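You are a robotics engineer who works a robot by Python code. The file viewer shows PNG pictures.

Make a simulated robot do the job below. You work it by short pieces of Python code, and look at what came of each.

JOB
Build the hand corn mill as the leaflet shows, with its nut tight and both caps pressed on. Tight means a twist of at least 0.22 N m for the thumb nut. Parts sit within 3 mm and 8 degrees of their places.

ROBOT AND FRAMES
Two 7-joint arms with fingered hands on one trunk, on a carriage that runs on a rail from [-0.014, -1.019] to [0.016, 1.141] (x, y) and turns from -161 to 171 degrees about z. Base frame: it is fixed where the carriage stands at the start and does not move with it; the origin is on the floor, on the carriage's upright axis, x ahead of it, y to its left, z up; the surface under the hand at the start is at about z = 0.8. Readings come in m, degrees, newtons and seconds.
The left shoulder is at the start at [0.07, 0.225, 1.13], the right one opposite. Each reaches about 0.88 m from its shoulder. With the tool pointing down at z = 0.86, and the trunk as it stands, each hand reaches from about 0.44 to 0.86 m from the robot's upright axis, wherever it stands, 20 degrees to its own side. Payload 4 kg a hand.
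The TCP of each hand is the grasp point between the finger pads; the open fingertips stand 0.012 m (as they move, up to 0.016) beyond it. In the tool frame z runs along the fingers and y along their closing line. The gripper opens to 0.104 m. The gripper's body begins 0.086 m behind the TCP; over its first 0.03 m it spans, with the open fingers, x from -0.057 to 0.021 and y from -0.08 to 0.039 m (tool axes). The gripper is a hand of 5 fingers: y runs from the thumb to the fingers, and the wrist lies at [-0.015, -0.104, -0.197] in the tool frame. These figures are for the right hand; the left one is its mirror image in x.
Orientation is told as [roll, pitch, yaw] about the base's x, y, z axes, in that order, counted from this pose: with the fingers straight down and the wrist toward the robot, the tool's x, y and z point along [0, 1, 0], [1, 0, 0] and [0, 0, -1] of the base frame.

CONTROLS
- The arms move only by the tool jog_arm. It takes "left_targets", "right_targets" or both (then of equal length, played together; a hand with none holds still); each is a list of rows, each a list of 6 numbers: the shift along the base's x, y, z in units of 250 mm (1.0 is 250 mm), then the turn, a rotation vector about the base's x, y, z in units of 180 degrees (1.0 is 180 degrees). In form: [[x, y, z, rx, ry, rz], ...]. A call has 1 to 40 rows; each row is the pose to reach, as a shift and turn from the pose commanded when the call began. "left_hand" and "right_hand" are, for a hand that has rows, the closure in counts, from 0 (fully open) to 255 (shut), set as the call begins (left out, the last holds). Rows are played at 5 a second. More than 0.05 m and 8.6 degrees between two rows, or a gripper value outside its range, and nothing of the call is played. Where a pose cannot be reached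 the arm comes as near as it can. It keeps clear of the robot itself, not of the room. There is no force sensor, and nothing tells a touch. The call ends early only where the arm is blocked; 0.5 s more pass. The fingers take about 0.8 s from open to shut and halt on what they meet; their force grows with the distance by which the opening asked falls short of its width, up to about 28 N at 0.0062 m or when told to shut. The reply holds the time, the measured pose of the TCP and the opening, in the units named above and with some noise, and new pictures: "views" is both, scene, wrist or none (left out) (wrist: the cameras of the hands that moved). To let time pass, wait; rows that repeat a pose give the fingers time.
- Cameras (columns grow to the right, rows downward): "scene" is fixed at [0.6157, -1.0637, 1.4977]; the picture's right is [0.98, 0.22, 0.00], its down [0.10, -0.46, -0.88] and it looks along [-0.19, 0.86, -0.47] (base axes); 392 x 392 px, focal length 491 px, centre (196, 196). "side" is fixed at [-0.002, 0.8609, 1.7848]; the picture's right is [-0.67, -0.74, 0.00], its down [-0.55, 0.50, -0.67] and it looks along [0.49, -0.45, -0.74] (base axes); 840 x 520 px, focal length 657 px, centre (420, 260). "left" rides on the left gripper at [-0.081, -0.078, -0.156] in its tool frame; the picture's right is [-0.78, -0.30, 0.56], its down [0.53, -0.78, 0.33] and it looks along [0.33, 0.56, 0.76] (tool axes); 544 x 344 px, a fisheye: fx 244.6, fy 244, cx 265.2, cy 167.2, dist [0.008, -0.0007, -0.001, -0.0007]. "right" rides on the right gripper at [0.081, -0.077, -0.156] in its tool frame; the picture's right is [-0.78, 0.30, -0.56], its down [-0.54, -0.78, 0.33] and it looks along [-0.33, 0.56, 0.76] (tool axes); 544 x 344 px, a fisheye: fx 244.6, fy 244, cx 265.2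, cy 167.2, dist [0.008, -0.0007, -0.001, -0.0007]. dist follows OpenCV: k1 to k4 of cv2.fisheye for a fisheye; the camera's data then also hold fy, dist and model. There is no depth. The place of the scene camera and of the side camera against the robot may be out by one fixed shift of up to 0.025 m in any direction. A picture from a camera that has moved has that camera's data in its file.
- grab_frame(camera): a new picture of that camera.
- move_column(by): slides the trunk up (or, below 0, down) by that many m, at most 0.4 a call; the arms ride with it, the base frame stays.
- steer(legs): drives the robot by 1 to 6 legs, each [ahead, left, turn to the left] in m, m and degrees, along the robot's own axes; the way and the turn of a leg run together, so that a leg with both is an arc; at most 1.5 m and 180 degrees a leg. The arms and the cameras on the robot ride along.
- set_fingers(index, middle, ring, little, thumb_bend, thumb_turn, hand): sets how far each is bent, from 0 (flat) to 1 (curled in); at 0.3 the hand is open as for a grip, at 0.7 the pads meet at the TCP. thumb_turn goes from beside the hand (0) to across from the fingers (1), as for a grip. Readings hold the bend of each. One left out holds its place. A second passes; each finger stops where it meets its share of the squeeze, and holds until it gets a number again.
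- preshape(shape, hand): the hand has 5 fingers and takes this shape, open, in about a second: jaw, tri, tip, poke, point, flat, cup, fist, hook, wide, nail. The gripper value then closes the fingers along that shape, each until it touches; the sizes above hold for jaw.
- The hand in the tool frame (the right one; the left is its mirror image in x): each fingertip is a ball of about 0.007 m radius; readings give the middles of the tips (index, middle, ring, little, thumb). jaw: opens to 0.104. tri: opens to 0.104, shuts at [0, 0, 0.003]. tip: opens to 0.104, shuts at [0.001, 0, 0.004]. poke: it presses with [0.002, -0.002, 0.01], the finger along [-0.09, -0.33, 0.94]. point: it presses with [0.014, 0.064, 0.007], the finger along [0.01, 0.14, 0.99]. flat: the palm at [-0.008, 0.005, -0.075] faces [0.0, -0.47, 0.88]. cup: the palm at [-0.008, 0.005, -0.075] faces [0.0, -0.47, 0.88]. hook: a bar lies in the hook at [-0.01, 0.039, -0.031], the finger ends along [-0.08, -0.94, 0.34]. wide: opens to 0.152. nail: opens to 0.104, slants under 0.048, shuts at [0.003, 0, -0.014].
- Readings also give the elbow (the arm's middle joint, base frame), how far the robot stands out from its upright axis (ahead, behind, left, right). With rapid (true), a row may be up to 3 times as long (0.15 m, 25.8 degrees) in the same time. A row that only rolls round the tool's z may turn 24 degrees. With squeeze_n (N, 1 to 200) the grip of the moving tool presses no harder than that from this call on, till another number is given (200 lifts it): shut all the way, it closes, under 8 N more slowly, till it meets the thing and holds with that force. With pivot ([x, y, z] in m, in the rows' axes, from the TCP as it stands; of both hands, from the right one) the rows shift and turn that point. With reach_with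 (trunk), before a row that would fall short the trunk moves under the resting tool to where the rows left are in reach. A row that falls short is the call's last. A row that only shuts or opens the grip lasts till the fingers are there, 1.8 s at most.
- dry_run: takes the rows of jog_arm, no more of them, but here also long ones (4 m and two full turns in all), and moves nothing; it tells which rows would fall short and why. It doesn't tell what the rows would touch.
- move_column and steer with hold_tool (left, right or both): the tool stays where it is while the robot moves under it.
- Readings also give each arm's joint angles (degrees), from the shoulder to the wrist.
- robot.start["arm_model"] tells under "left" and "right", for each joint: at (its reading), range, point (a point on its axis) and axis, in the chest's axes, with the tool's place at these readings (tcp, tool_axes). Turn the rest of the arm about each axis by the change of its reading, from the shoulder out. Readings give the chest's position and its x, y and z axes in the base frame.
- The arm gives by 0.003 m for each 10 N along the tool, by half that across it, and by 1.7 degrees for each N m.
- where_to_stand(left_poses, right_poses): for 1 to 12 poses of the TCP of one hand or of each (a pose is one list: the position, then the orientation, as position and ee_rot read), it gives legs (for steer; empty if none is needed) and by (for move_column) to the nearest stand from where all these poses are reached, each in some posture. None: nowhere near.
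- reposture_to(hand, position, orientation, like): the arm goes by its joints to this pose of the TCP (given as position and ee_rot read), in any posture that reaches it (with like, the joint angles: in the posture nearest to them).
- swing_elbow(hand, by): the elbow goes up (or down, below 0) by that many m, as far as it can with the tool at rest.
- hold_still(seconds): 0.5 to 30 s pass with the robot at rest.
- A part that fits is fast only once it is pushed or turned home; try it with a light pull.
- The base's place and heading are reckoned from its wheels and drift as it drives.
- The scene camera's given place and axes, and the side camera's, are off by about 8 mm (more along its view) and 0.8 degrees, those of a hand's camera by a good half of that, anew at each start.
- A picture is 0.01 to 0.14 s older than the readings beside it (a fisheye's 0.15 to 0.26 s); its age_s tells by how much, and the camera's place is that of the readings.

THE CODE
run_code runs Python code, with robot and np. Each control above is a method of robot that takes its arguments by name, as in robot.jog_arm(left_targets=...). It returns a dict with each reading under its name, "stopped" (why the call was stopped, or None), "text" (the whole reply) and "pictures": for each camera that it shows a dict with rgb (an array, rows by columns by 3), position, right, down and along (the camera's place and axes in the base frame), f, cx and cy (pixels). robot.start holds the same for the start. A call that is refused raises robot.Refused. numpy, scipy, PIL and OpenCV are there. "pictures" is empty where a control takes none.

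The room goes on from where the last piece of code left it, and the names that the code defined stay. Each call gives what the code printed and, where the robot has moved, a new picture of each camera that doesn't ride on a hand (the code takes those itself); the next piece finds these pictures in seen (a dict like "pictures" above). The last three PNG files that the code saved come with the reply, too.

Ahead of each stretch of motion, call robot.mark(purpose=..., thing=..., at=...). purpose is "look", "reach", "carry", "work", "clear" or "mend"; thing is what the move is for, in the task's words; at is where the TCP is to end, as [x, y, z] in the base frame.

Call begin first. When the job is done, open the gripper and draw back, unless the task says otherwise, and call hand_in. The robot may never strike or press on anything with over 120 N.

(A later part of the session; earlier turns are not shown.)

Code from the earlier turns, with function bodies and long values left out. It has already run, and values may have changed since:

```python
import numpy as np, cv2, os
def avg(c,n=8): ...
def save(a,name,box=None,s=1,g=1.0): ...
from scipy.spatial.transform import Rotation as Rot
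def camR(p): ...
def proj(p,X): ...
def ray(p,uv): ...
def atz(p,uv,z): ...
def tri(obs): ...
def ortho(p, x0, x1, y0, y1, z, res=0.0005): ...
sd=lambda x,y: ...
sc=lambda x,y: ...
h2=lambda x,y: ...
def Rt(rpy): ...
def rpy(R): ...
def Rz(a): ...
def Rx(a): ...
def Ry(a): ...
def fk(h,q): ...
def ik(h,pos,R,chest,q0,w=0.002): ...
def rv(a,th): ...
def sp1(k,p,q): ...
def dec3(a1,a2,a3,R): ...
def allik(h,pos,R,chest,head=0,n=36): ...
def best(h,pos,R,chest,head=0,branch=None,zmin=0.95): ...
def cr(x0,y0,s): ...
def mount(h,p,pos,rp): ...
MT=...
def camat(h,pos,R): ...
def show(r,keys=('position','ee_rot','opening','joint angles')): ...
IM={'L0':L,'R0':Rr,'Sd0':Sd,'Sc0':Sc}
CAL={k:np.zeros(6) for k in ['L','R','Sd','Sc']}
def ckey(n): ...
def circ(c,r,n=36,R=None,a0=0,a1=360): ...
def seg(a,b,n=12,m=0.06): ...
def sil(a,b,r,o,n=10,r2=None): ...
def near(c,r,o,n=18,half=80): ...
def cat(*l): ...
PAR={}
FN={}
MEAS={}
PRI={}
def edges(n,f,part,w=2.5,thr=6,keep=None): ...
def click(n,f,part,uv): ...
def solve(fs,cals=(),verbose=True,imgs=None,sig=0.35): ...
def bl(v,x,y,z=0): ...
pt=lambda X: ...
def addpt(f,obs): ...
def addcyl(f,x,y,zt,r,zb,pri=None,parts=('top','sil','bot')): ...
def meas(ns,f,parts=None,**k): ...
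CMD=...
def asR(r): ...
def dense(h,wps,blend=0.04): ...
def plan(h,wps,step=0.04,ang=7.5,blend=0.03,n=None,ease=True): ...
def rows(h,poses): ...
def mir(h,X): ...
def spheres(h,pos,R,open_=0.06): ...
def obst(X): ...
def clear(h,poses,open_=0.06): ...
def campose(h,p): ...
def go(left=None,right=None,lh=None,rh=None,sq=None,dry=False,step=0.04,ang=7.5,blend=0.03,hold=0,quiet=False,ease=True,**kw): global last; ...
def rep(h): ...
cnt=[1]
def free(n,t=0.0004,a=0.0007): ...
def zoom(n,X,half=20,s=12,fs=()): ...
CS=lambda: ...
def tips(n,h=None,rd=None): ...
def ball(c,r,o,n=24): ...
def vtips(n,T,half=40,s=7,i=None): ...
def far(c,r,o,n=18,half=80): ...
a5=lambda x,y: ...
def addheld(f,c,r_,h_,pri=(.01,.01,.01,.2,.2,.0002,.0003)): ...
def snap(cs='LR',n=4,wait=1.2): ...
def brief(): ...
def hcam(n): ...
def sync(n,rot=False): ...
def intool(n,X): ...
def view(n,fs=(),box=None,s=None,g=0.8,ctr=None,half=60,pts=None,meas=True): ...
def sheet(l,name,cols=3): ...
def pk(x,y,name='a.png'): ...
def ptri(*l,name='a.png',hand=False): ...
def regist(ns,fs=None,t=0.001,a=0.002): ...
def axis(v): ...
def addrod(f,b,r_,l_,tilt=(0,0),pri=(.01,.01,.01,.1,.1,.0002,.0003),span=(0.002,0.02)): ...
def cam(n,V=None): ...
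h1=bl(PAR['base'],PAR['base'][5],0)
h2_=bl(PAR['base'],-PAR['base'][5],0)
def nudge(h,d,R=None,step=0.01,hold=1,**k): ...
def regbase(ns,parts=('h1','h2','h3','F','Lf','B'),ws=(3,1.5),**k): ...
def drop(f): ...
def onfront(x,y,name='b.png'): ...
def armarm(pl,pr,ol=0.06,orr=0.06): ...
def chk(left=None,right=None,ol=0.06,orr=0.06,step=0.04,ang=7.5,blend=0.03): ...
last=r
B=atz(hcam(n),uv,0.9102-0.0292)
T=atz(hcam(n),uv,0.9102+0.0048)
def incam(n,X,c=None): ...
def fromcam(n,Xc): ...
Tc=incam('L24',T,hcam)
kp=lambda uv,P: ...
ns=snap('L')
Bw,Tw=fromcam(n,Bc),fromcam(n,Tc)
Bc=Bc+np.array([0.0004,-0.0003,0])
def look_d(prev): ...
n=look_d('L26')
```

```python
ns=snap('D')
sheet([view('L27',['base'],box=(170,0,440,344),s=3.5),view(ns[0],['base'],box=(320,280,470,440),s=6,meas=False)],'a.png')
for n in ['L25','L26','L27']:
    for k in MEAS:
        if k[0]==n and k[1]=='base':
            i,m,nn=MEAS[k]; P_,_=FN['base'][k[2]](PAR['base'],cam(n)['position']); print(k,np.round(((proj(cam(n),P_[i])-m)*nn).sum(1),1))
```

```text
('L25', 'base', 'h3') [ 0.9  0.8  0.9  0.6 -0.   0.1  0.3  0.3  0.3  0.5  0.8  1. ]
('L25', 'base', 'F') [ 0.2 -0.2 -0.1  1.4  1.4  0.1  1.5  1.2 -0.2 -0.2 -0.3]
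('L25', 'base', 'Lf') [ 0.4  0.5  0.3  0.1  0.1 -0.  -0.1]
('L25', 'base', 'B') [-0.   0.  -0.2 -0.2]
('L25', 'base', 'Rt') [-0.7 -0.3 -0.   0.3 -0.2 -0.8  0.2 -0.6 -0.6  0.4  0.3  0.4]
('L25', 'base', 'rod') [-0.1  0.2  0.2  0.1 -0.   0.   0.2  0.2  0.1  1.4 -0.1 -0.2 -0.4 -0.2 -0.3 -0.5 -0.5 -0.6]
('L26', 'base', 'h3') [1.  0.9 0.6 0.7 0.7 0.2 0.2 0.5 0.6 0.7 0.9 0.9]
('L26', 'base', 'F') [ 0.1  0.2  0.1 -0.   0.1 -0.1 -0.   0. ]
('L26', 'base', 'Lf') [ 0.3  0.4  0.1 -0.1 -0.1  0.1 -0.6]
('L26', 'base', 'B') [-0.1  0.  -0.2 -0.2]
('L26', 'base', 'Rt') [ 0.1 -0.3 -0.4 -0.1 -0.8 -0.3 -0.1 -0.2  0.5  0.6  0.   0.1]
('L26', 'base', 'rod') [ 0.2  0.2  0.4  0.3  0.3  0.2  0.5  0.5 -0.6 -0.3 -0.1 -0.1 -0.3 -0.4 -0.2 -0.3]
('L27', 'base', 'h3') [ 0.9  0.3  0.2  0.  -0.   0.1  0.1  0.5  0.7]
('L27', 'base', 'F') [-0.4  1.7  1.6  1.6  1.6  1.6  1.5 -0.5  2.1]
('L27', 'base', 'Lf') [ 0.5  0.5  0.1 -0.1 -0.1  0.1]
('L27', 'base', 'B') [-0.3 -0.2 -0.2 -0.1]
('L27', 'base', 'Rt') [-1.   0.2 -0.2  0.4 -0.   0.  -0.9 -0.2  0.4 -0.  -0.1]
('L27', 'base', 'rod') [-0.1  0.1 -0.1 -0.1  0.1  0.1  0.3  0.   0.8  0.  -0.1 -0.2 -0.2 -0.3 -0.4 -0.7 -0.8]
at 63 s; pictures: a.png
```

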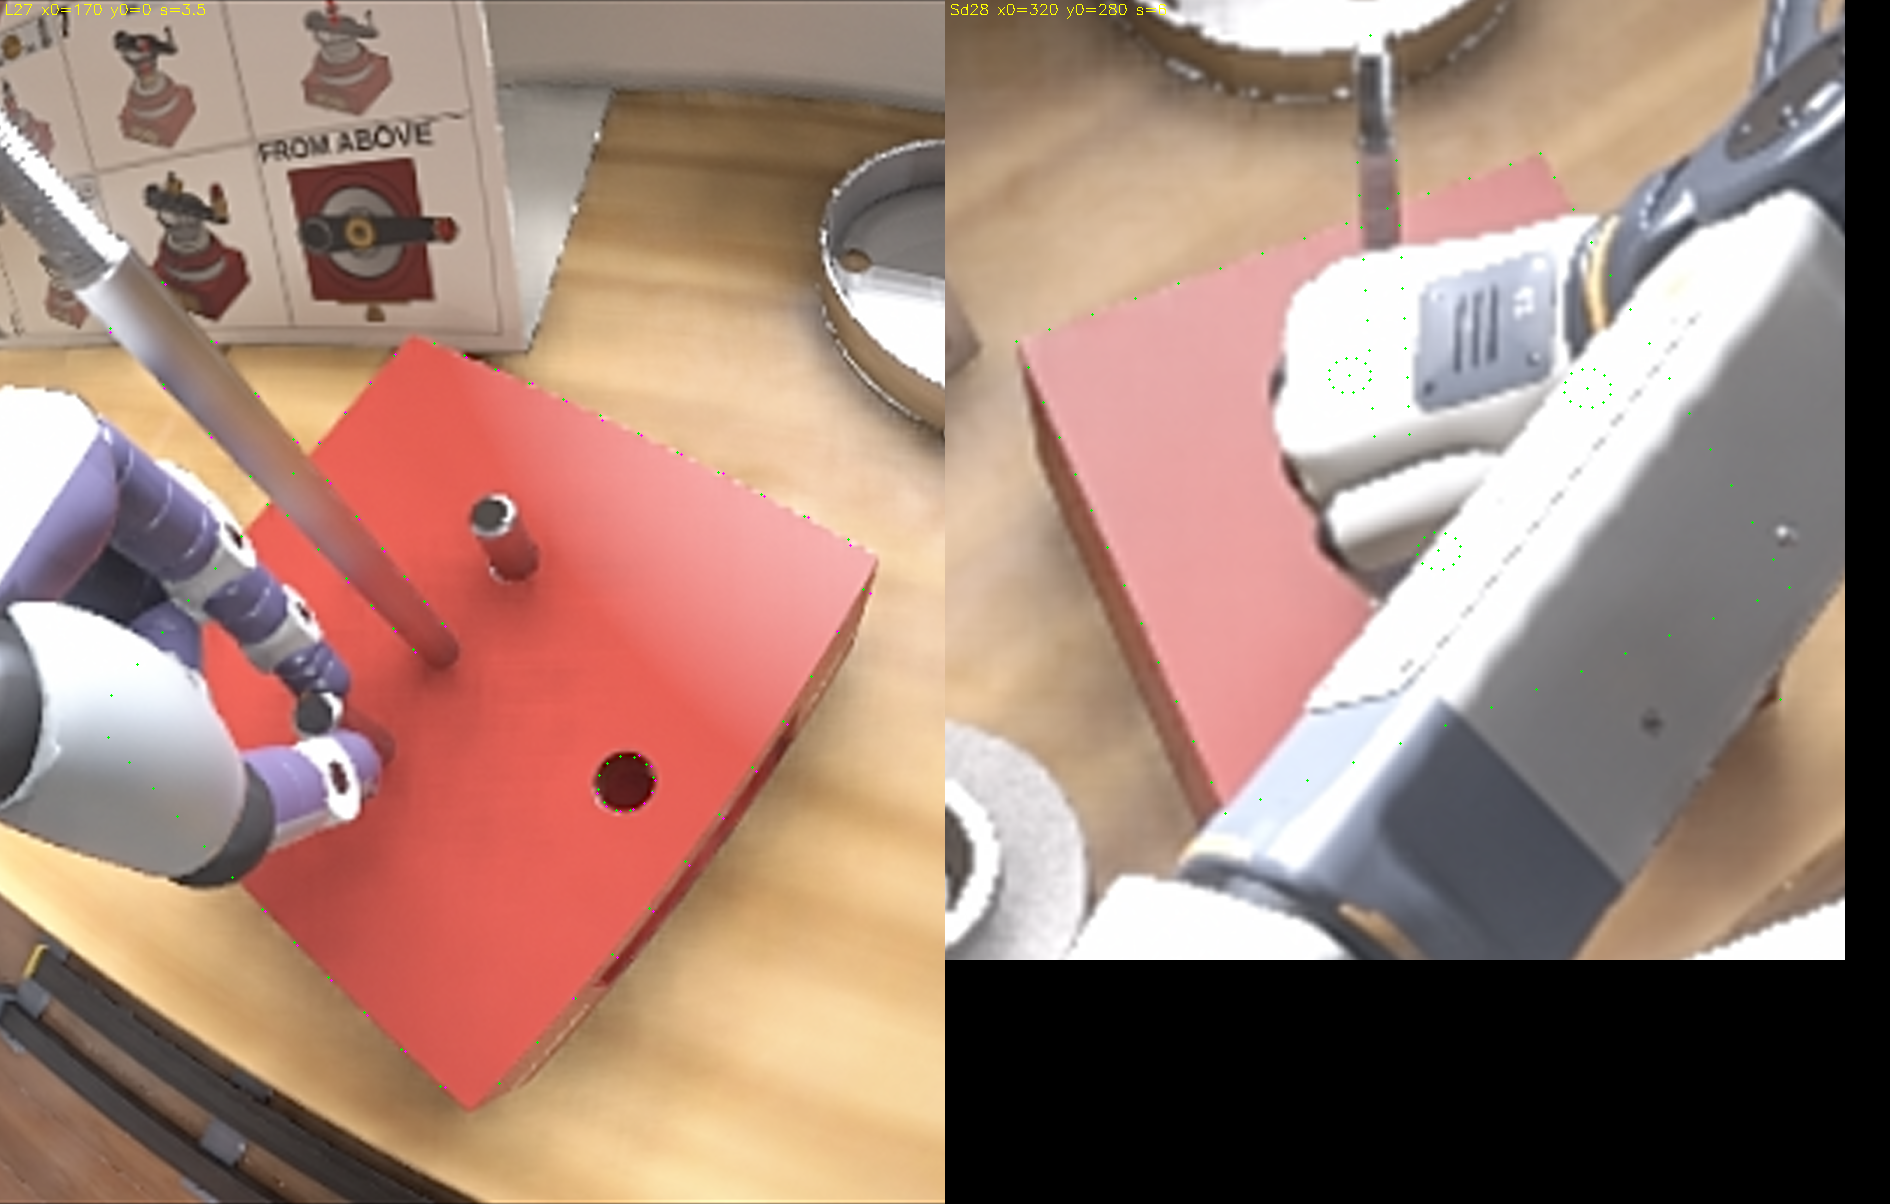

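```python
tsnap=[0]
def snap(cs='LR',n=4,wait=0.5):
    global last
    if wait and last['time']!=tsnap[0]:
        last=robot.hold_still(seconds=wait); tsnap[0]=last['time']
    cnt[0]+=1; out=[]
    for k,c in(('L','left'),('R','right'),('D','side'),('C','scene')):
        if k in cs:
            nm={'D':'Sd','C':'Sc'}.get(k,k)+str(cnt[0]); IM[nm]=avg(c,n); out.append(nm)
            if k in 'LR':
                IM[nm]['cmd']=CMD[c]; IM[nm]['read']=last; p,R=campose(c,IM[nm]); print(nm,'tcp from cam',p,np.round(rpy(R),2),'minus cmd mm',np.round((p-CMD[c][0])*1000,1))
    return out
PAR['base'][8]=0.0069; PAR['base'][6]=0.0061
def look_d(prev):
    ns=snap('L'); n=ns[0]; regbase(ns,('h3','Lf','B','Rt','rod'),(3,1.5),keep=kp)
    Bw,Tw=fromcam(n,Bc),fromcam(n,Tc); print(Bw-h2_,Tw-h2_)
    addrod('dH',Bw,0.0055,0.034,Rot.align_vectors([Tw-Bw],[[0,0,1]])[0].as_rotvec()[:2],span=(0.002,0.032))
    sheet([view(n,['dH'],box=(245,180,305,240),s=14,meas=False,pts=circ(h2_,0.0061,24)[0]),view(n,box=(245,180,305,240),s=14)],'a.png'); return n
n=look_d('L27')
```

```text
L29 tcp from cam [0.441  0.4963 0.8935] [-9.9  -0.35 44.74] minus cmd mm [ 1.9  0.5 -0.5]
reg L29 [ 1.7 -0.2 -1.2 -1.2 -1.1 -3.3]
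reg L29 [ 2.2 -0.4 -1.1 -0.1  1.1 -3.8]
[ 0.     -0.0017 -0.0011] [-0.0023 -0.0021  0.0329]
at 63 s; pictures: scene, side, a.png
```

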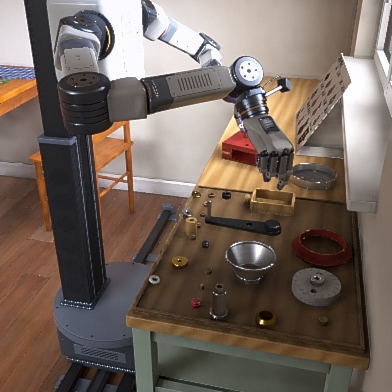

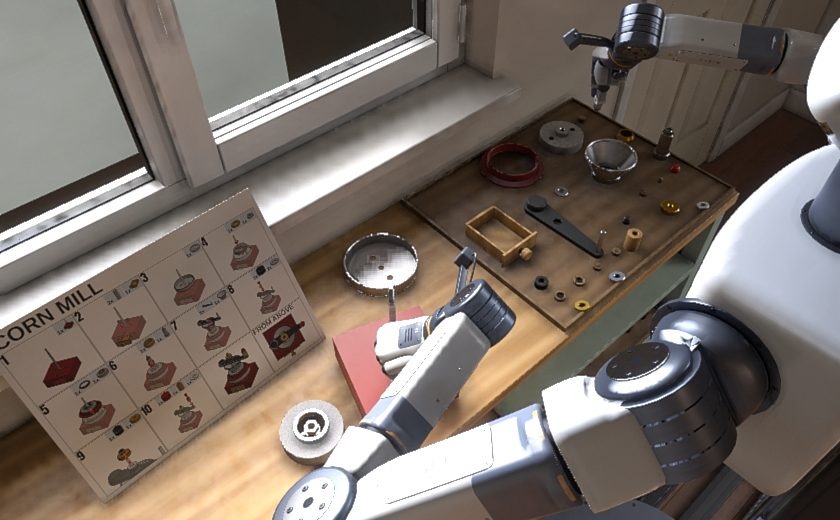

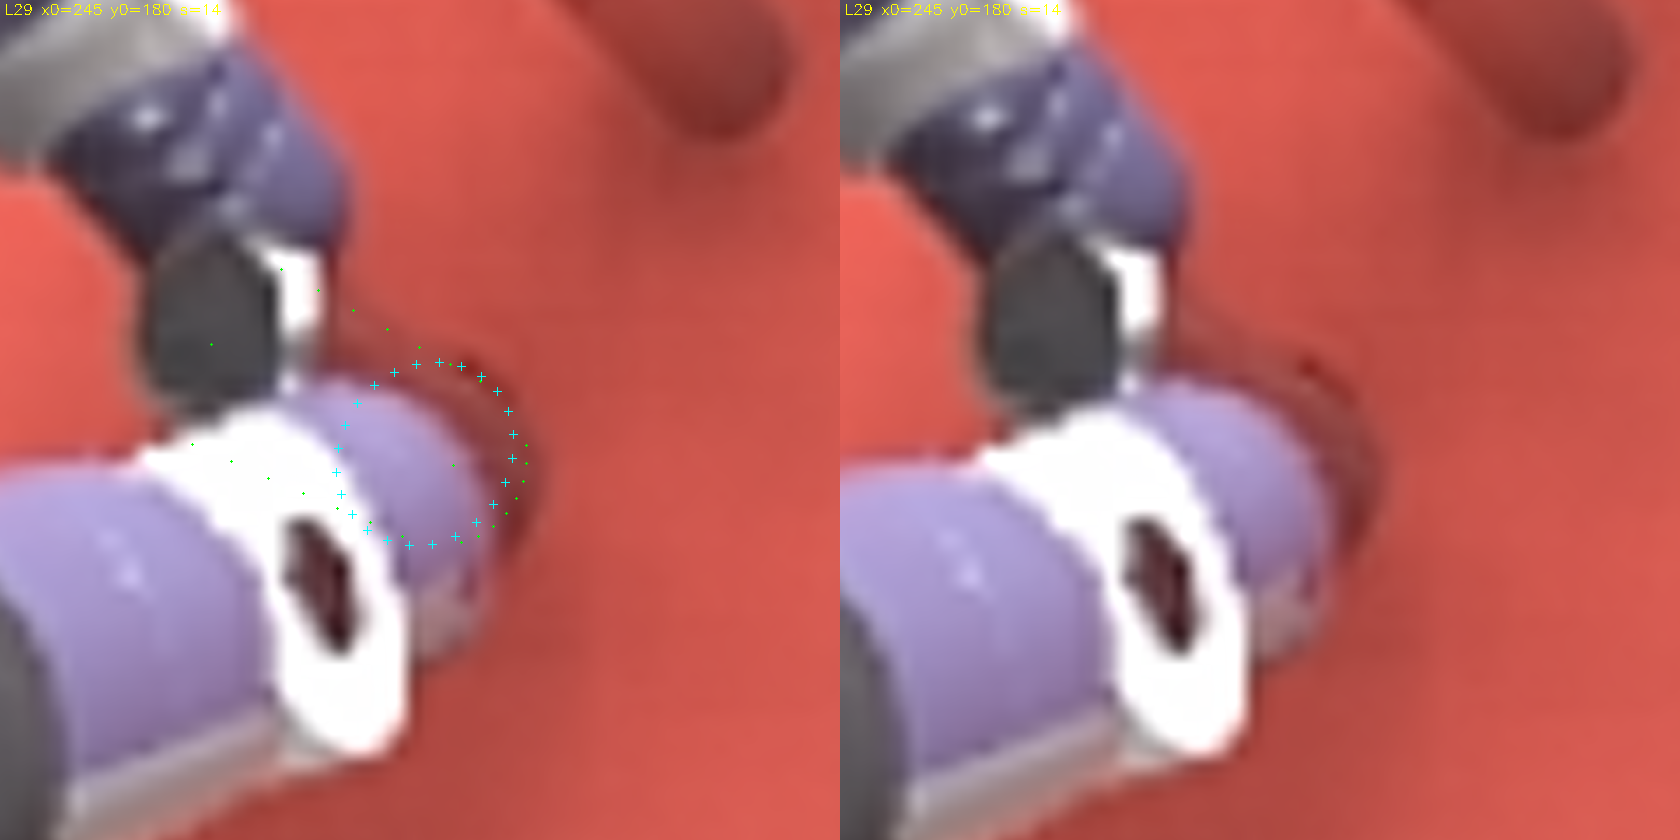

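```python
n,uv=pk(470,468); Bw=atz(cam(n),uv,h2_[2]); n,uv=pk(214,328); Tw=atz(cam(n),uv,h2_[2]+0.034); print(Bw-h2_,Tw-h2_)
dl=h2_-Bw; dl[2]=0.0028
nudge('left',dl,step=0.004)
n=look_d('L29')
```

```text
[ 0.0001 -0.0034  0.    ] [-0.0016 -0.0026  0.034 ]
t 63.9 left pos [0.4404, 0.4986, 0.8967] err mm [ 1.4 -0.6 -0.1] rot [-9.8, -0.4, 44.9] open 0.0088 q [45.9, 52.3, -75.7, 131.9, 19.1, -101.8, 119.4]
L30 tcp from cam [0.4411 0.4978 0.8965] [-9.94 -0.27 44.82] minus cmd mm [ 2.1 -1.4 -0.3]
reg L30 [ 2.1  1.2 -1.1  0.3  0.4 -4.2]
reg L30 [ 2.3  1.1 -1.1  0.4  0.9 -3.6]
[0.0003 0.0015 0.0019] [-0.0021  0.0011  0.0359]
at 64 s; pictures: scene, side, a.png
```

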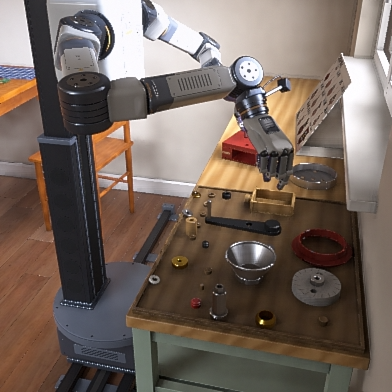

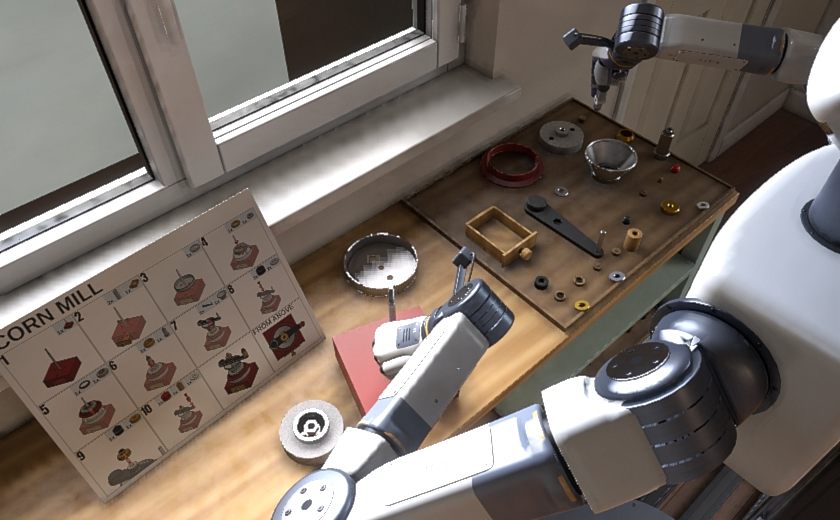

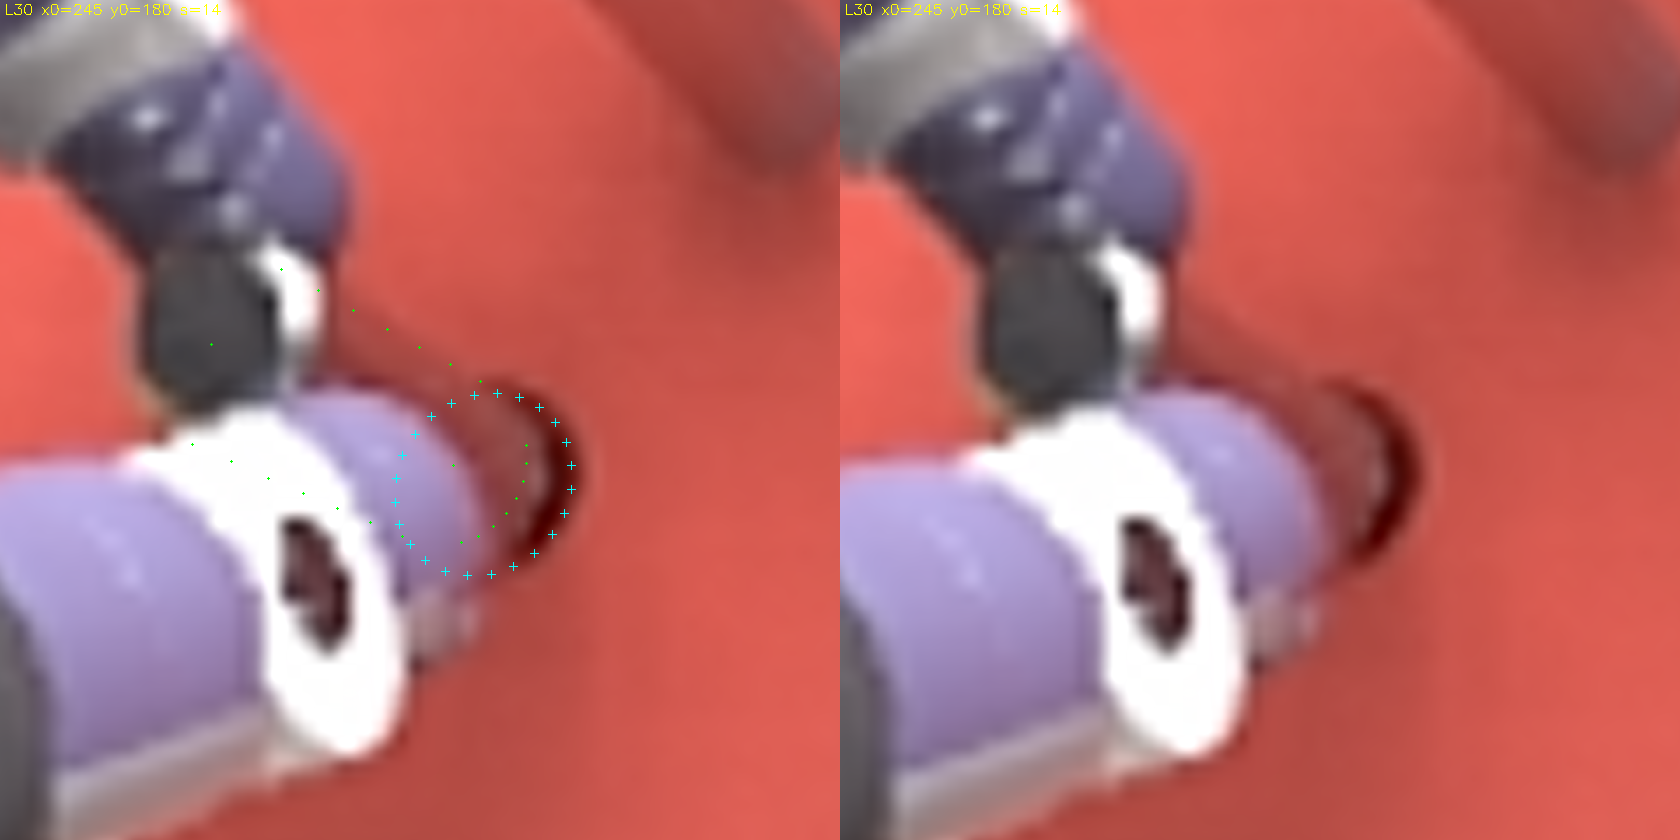

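```python
robot.mark(purpose='work',thing='second dowel into its hole',at=[0.442,0.498,0.881])
p0=CMD['left'][0]
r=go([(p0+[0,0,-0.005],None),(p0+[0.0008,0.0002,-0.0115],None)],step=0.004,blend=0); print(r['left_fingertips'])
ns=snap('L')
sheet([view(ns[0],box=(245,180,305,240),s=14)],'a.png')
```

```text
t 65.4 left pos [0.4403, 0.4992, 0.8832] err mm [ 0.5 -0.2 -2.1] rot [-9.8, -0.3, 44.7] open 0.0087 q [44.6, 52.0, -76.4, 130.6, 17.4, -100.4, 119.6]
[[-0.0023, 0.0095, 0.0046], [0.0091, -0.0015, -0.0579], [0.0245, -0.0034, -0.0662], [0.0373, -0.0046, -0.0705], [-0.0017, -0.0124, 0.0031]]
L31 tcp from cam [0.4415 0.4983 0.8843] [-9.8  -0.36 44.78] minus cmd mm [ 1.7 -1.1 -1. ]
at 66 s; pictures: scene, side, a.png
```

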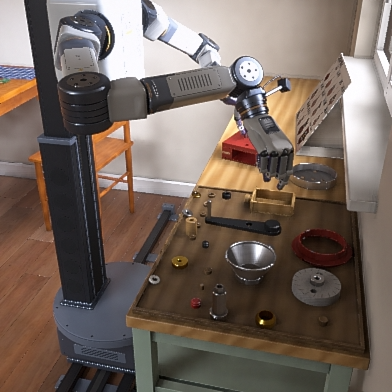

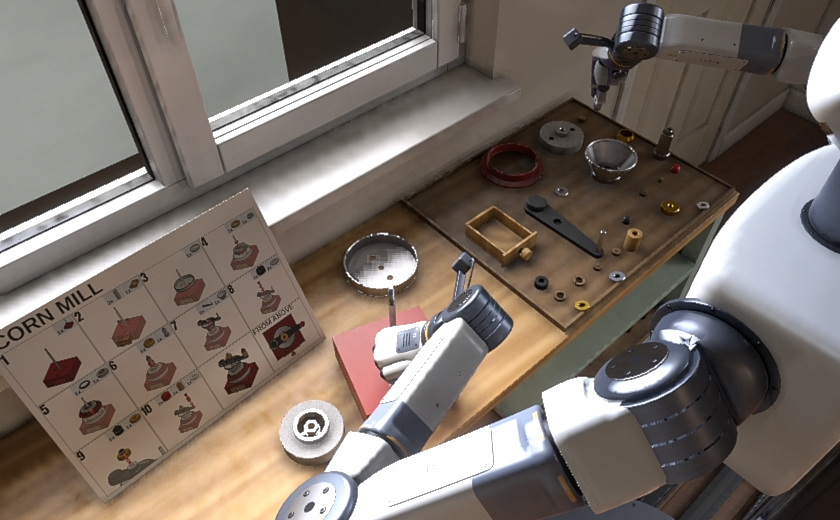

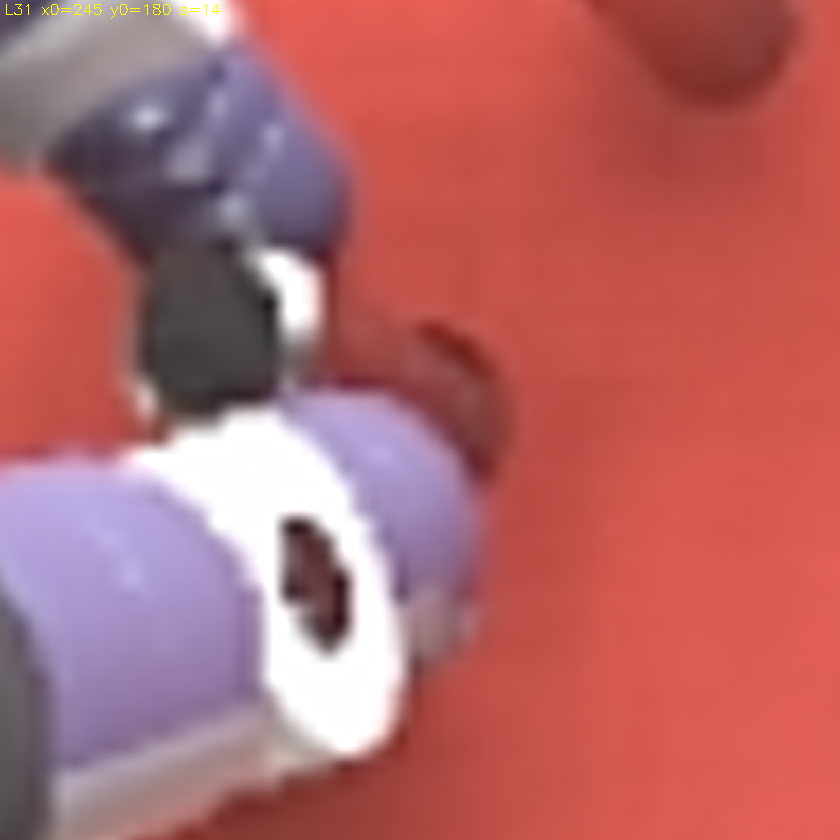

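```python
r=nudge('left',[0,0,-0.0055],step=0.003,hold=2)
robot.mark(purpose='clear',thing='second dowel',at=[0.42,0.64,0.99])
nudge('left',[0,0,0.003],lh=195,hold=2)
r=robot.preshape(shape='tri',hand='right'); last=r; print(r['right_fingertips'],r['right_bend'],r['right_opening'])
p0=CMD['left'][0]
wl=[(p0+[-0.003,0.002,0.05],None),((0.41,0.58,0.98),(-5,0,20)),((0.43,0.66,0.99),(0,0,0))]
wr=[((0.56,0.05,0.98),(0,0,-80)),((0.545,0.132,0.92),(0,0,-90.8))]
chk(wl,wr,ol=0.02)
```

```text
t 66.8 left pos [0.4416, 0.4989, 0.8811] err mm [ 1.8 -0.5  1.3] rot [-10.0, -0.5, 44.6] open 0.0089 q [44.3, 51.9, -76.5, 130.2, 16.8, -99.9, 119.7]
t 67.9 left pos [0.4404, 0.4992, 0.8816] err mm [ 0.6 -0.2 -1.2] rot [-9.9, -0.4, 44.6] open 0.023 q [44.3, 51.9, -76.4, 130.3, 17.1, -100.2, 119.7]
[[0.0073, 0.0576, 0.0031], [-0.0102, 0.0508, 0.0034], [-0.0256, -0.0066, -0.056], [-0.0356, -0.008, -0.0619], [-0.0008, -0.0577, 0.0022]] [0.31, 0.36, 0.95, 0.96, 0.35, 0.98] 0.0918
left 9 rows {'rod': (0.013, 0, 14), 'base': (0.026, 0, 18)}
right 9 rows {}
arm-arm (np.float64(0.297), 5)
every row is in reach
left
at 69 s; pictures: scene, side
```

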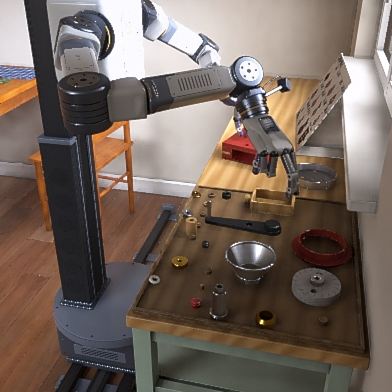

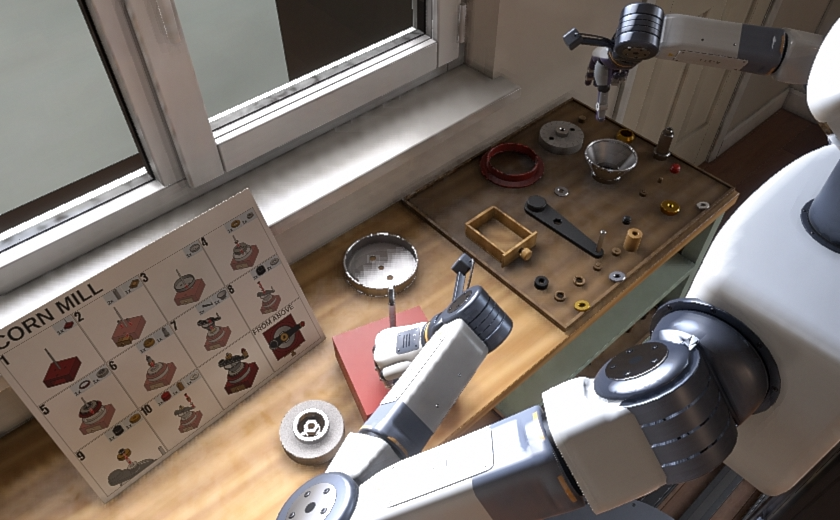

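```python
robot.mark(purpose='reach',thing='drawer',at=[0.545,0.132,0.92])
r=go(wl,wr,rh=0); print(r['right_fingertips'],r['right_elbow'])
ns=snap('LRD')
# drawer: origin = top rear centre; x toward the front; params: pos(3), rotvec(3), half width, length, height
def dR(v): return Rot.from_rotvec(v[3:6]).as_matrix()@Rz(DY[0])
DY=[179.2]
def dl_(v,x,y,z=0): return v[:3]+dR(v)@np.array([x,y,z])
PAR['drawer']=np.array([0.6265,0.1312,0.8432,0,0,0,0.0405,0.107,0.032,0.0475,0.005,0.002,0.0035]); PRI['drawer']=(PAR['drawer'].copy(),np.array([.01,.01,.003,.05,.05,.1,.002,.003,.002,.002,.001,.001,.001]))
FN['drawer']={'o1':lambda v,o:seg(dl_(v,0,v[6]),dl_(v,v[7],v[6])),'o2':lambda v,o:seg(dl_(v,0,-v[6]),dl_(v,v[7],-v[6])),'or':lambda v,o:seg(dl_(v,0,v[6]),dl_(v,0,-v[6])),
 'i1':lambda v,o:seg(dl_(v,0.005,v[6]-v[12]),dl_(v,v[7],v[6]-v[12])),'i2':lambda v,o:seg(dl_(v,0.005,v[12]-v[6]),dl_(v,v[7],v[12]-v[6])),'ir':lambda v,o:seg(dl_(v,v[12],v[6]-.004),dl_(v,v[12],.004-v[6])),
 'pf':lambda v,o:seg(dl_(v,v[7]+v[10],v[9],v[11]),dl_(v,v[7]+v[10],-v[9],v[11])),'pb':lambda v,o:seg(dl_(v,v[7],v[6]-.004,v[11]),dl_(v,v[7],.004-v[6],v[11])),
 'b1':lambda v,o:seg(dl_(v,0,v[6],-v[8]),dl_(v,v[7],v[6],-v[8])),'b2':lambda v,o:seg(dl_(v,0,-v[6],-v[8]),dl_(v,v[7],-v[6],-v[8]))}
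sheet([view(ns[1],['drawer'],s=2.5,meas=False,pts=tips(ns[1]))],'a.png'); sheet([view(ns[0],['base'],box=(300,0,544,250),s=4,meas=False),view(ns[2],ctr=h1,half=40,s=10,pts=[h1+[0,0,0.022],h2_+[0,0,0.022]])],'b.png')
```

```text
t 71.4 left pos [0.4315, 0.6592, 0.9912] err mm [ 1.5 -0.8  1.2] rot [0.1, -0.3, 0.1] open 0.023 q [53.1, 95.5, -66.7, 131.7, 54.7, -50.4, 50.7]
t 71.4 right pos [0.5434, 0.1327, 0.919] err mm [-1.6  0.7 -1. ] rot [0.4, 0.2, -90.6] open 0.0955 q [89.4, 18.8, -111.2, 87.3, -102.3, 103.3, -19.4]
[[0.0082, 0.0595, 0.0033], [-0.009, 0.0596, 0.0046], [-0.0256, -0.0066, -0.056], [-0.0356, -0.008, -0.0619], [0.0001, -0.0584, 0.0015]] [0.4007, -0.0333, 1.2342]
L32 tcp from cam [0.432  0.6588 0.9914] [ 0.05 -0.2   0.09] minus cmd mm [ 2.  -1.2  1.4]
R32 tcp from cam [0.5458 0.1342 0.9171] [  0.47   0.28 -90.67] minus cmd mm [ 0.8  2.2 -2.9]
at 73 s; pictures: scene, side, a.png, b.png
```

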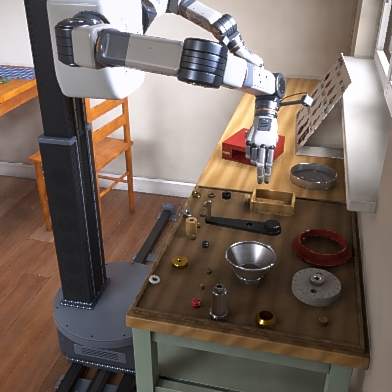

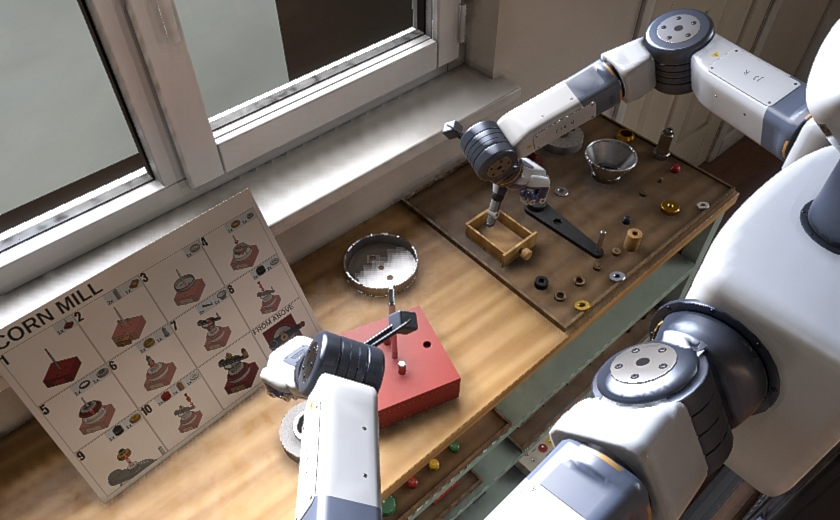

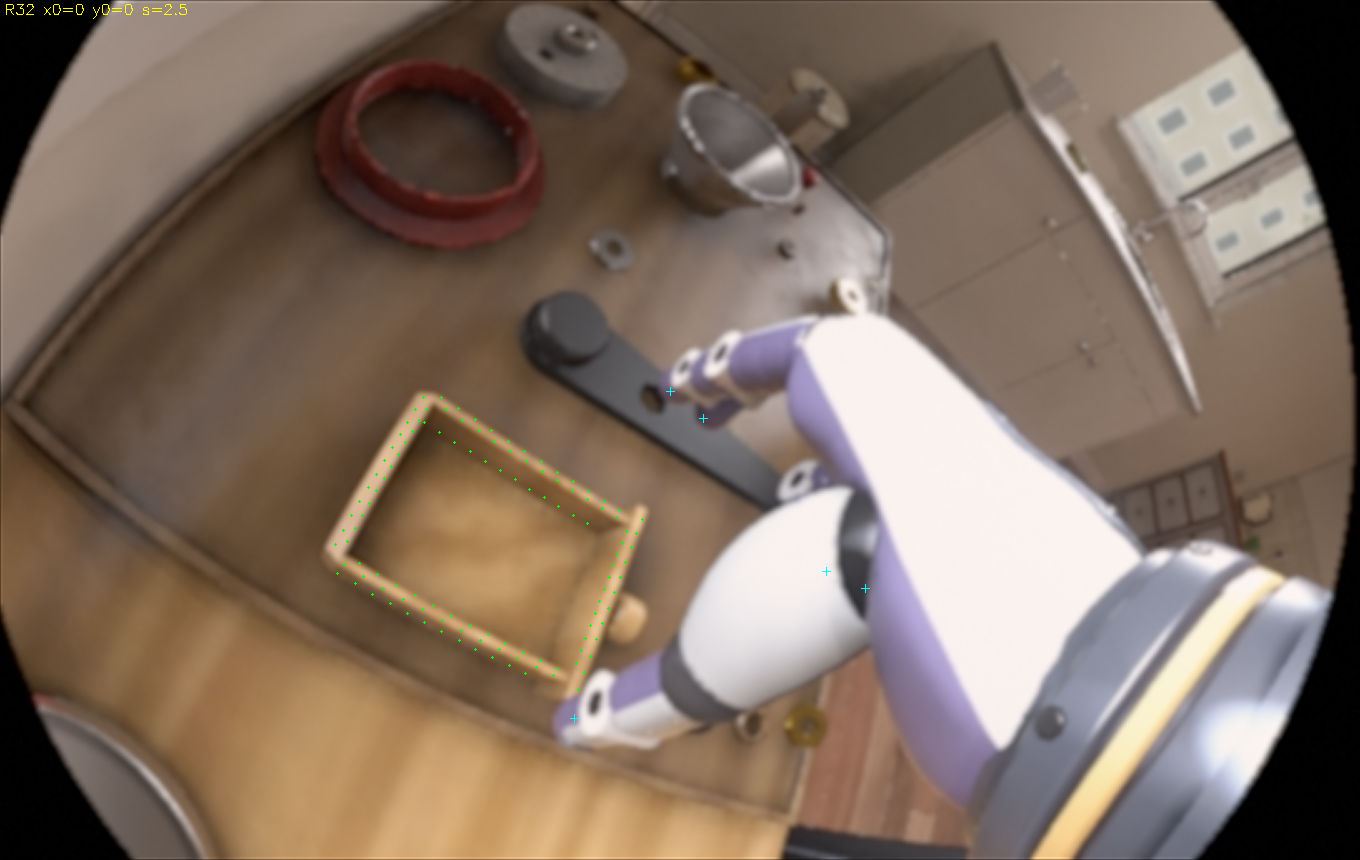

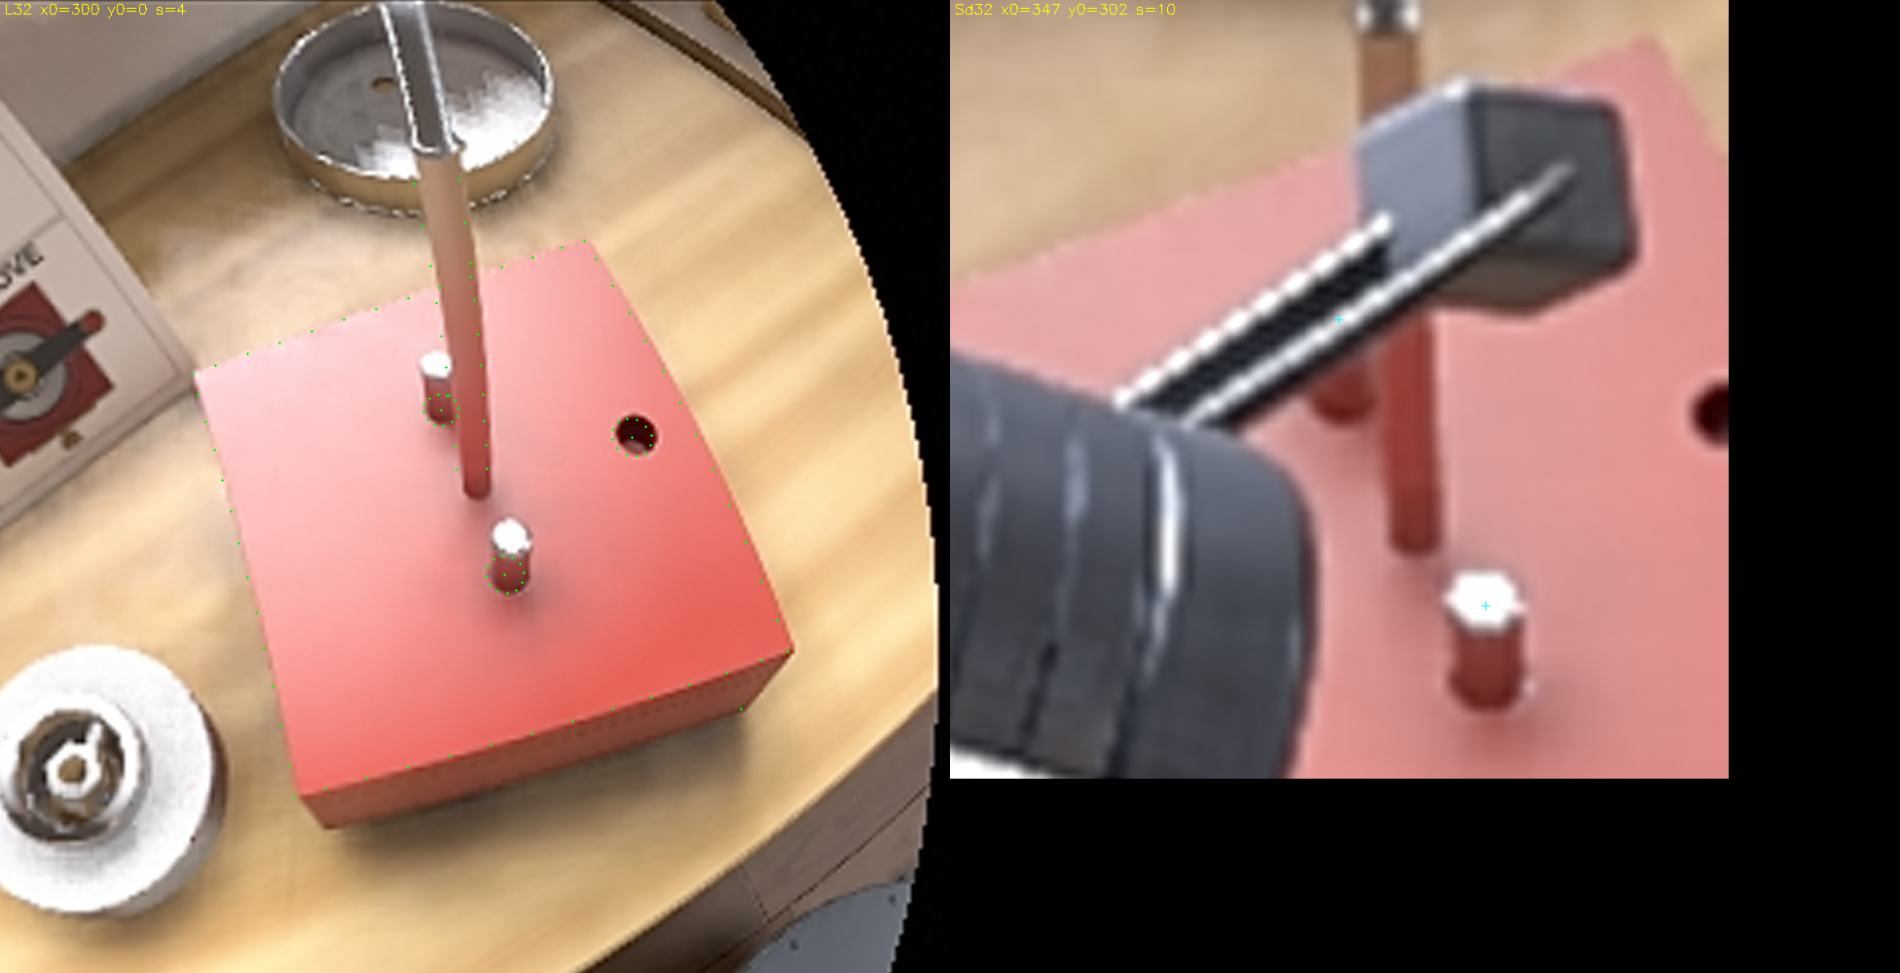

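```python
free('R32',0.0015,0.002)
for w in (2.5,1.2):
    meas(['L3','L5','L2','Sd11'],'drawer',['o1','o2','or','i1','i2','ir','pf','pb','b2'],w=min(w,1.3))
    meas(['R32'],'drawer',['o1','o2','or','ir','pf','i1','i2'],w=w)
    solve(['drawer'],['R32'],verbose=w<2)
sheet([view('L3',['drawer'],box=(230,10,360,110),s=7),view('L5',['drawer'],box=(255,50,385,165),s=6),view('R32',['drawer'],box=(125,150,270,285),s=5),view('Sd11',['drawer'],box=(455,195,545,275),s=9)],'a.png',2)
```

```text
calR32 [ 0.0021 -0.0007  0.001   0.0003 -0.0003  0.0015] +- [0.5292 0.4629 0.535  1.8553 1.8314 1.6097]
drawer [ 0.6286  0.1306  0.8422  0.0087 -0.0003  0.0034  0.0413  0.1088  0.0316  0.0475  0.0047  0.003   0.0044] +- [0.2472 0.1921 0.2316 2.7888 2.9569 2.0025 0.1177 0.2487 0.2546 1.9999 0.1469 0.3748 0.077 ]
{'L3': (107, 0.17), 'L5': (108, 0.23), 'L2': (106, 0.23), 'Sd11': (100, 0.27), 'R32': (72, 0.09)}
at 73 s; pictures: a.png
```

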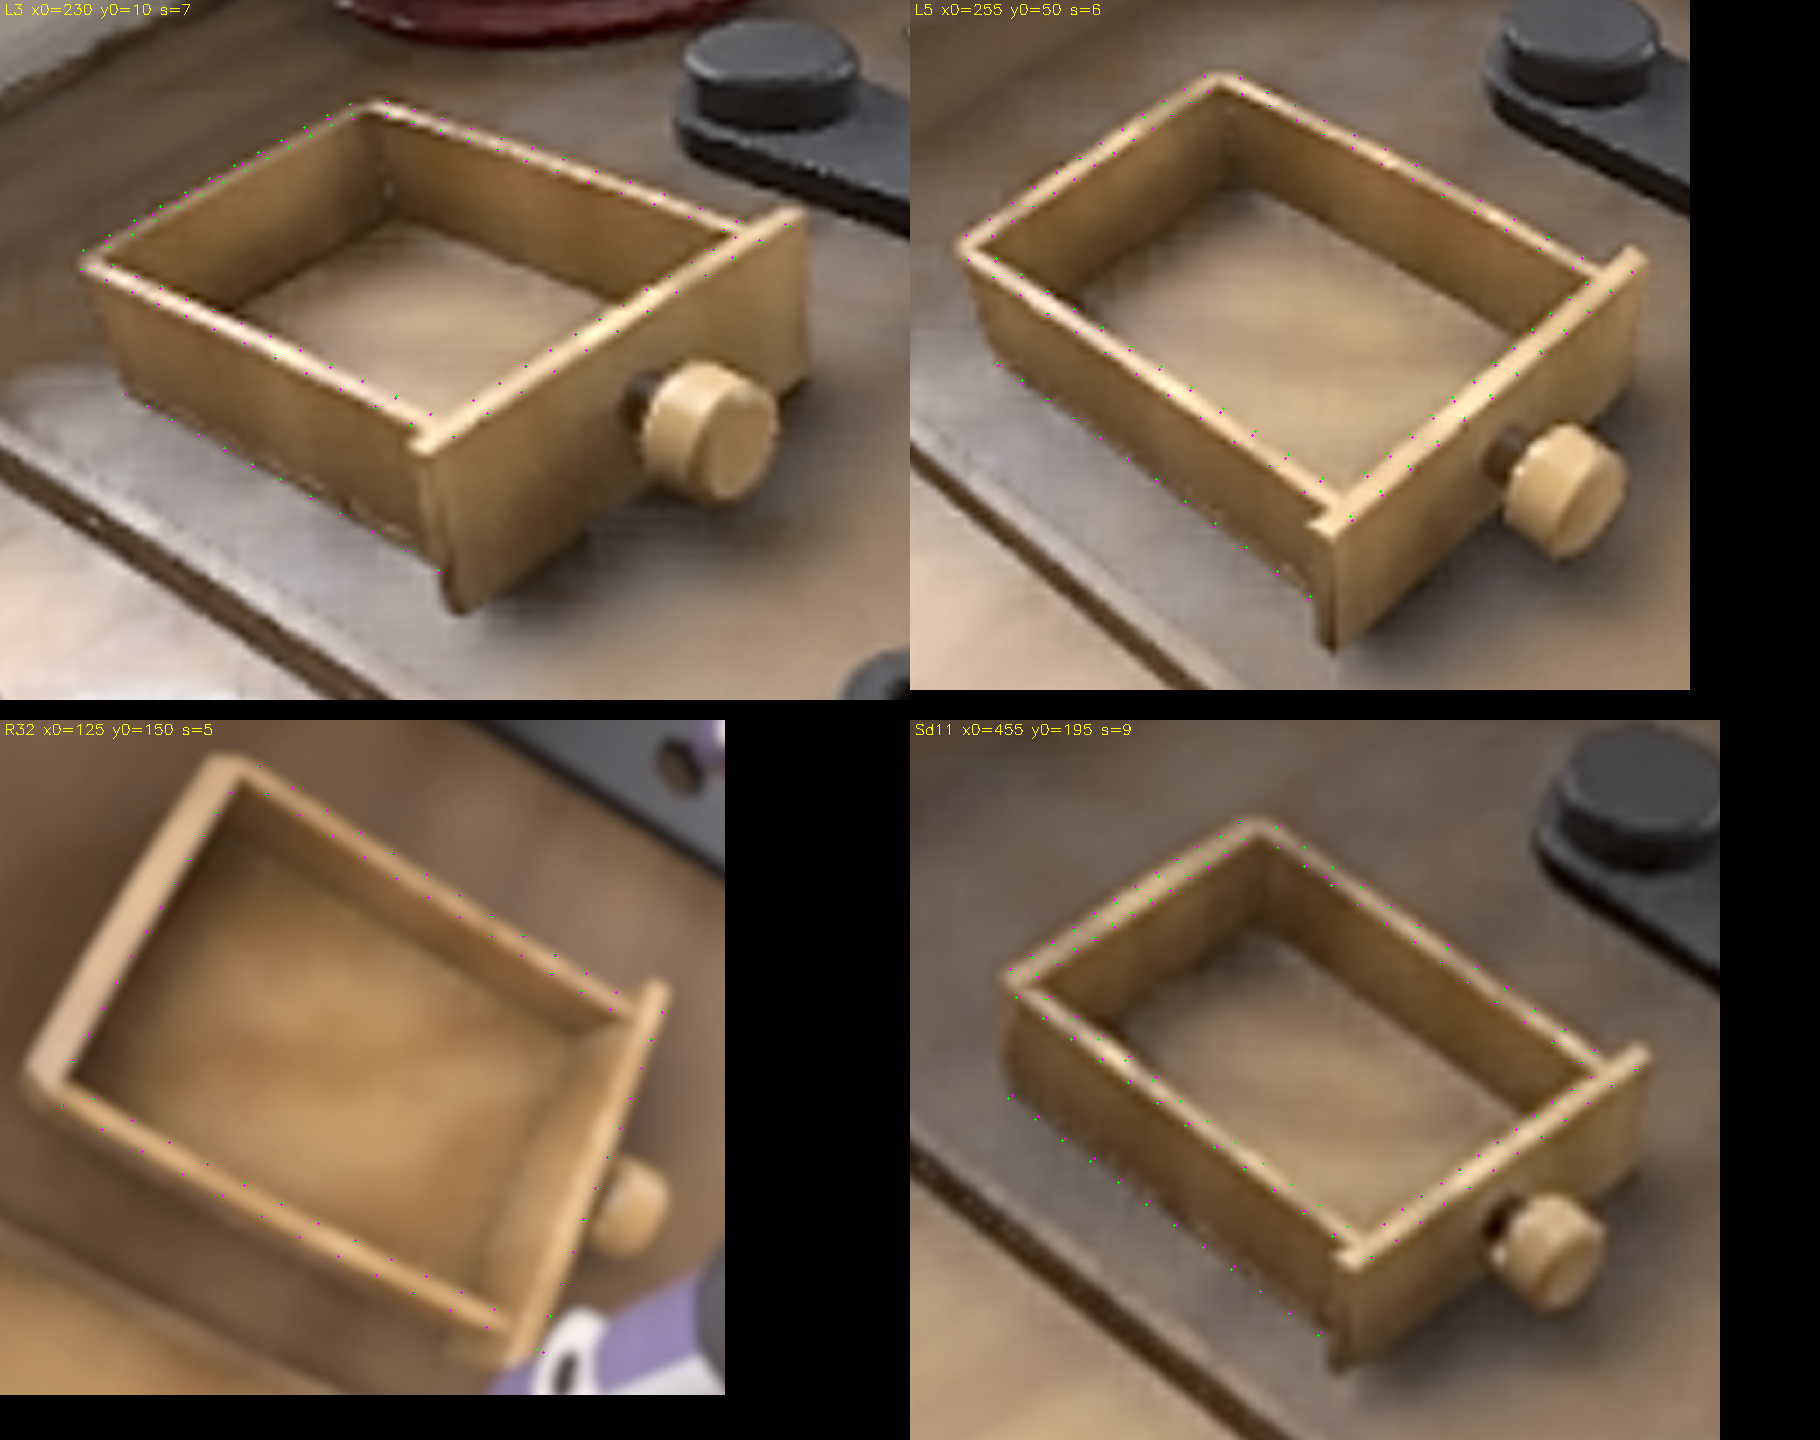

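```python
def truepose(n):
    h={'L':'left','R':'right'}[n[0]]; p,R=campose(h,IM[n]); c=CAL.get(n,np.zeros(6)); Q=Rot.from_rotvec(c[3:]).as_matrix(); R2=Q@R
    return np.array(IM[n]['position'])+c[:3]-R2@MT[h][0],R2
v=PAR['drawer']; g=dl_(v,v[7]-0.026,0,-0.006); p,R=truepose('R32'); print(g,p,rpy(R))
robot.mark(purpose='reach',thing='drawer',at=g.tolist())
r=nudge('right',g-p,Rt((-0.3,-0.2,-90.8)),step=0.025,hold=0)
ns=snap('R'); 
sheet([view(ns[0],['drawer'],box=(110,100,330,330),s=4,meas=False,pts=tips(ns[0]))],'a.png')
```

```text
[0.5458 0.1315 0.8362] [0.548  0.1335 0.918 ] [  0.4844   0.2929 -90.5845]
t 74.0 right pos [0.5423, 0.1319, 0.8385] err mm [-0.4  1.9  0.3] rot [0.0, -0.1, -90.7] open 0.0955 q [81.5, 15.8, -114.7, 80.4, -107.2, 97.1, -19.3]
R33 tcp from cam [0.542  0.1307 0.8388] [ -0.1   -0.25 -90.75] minus cmd mm [-0.7  0.7  0.6]
at 75 s; pictures: scene, side, a.png
```

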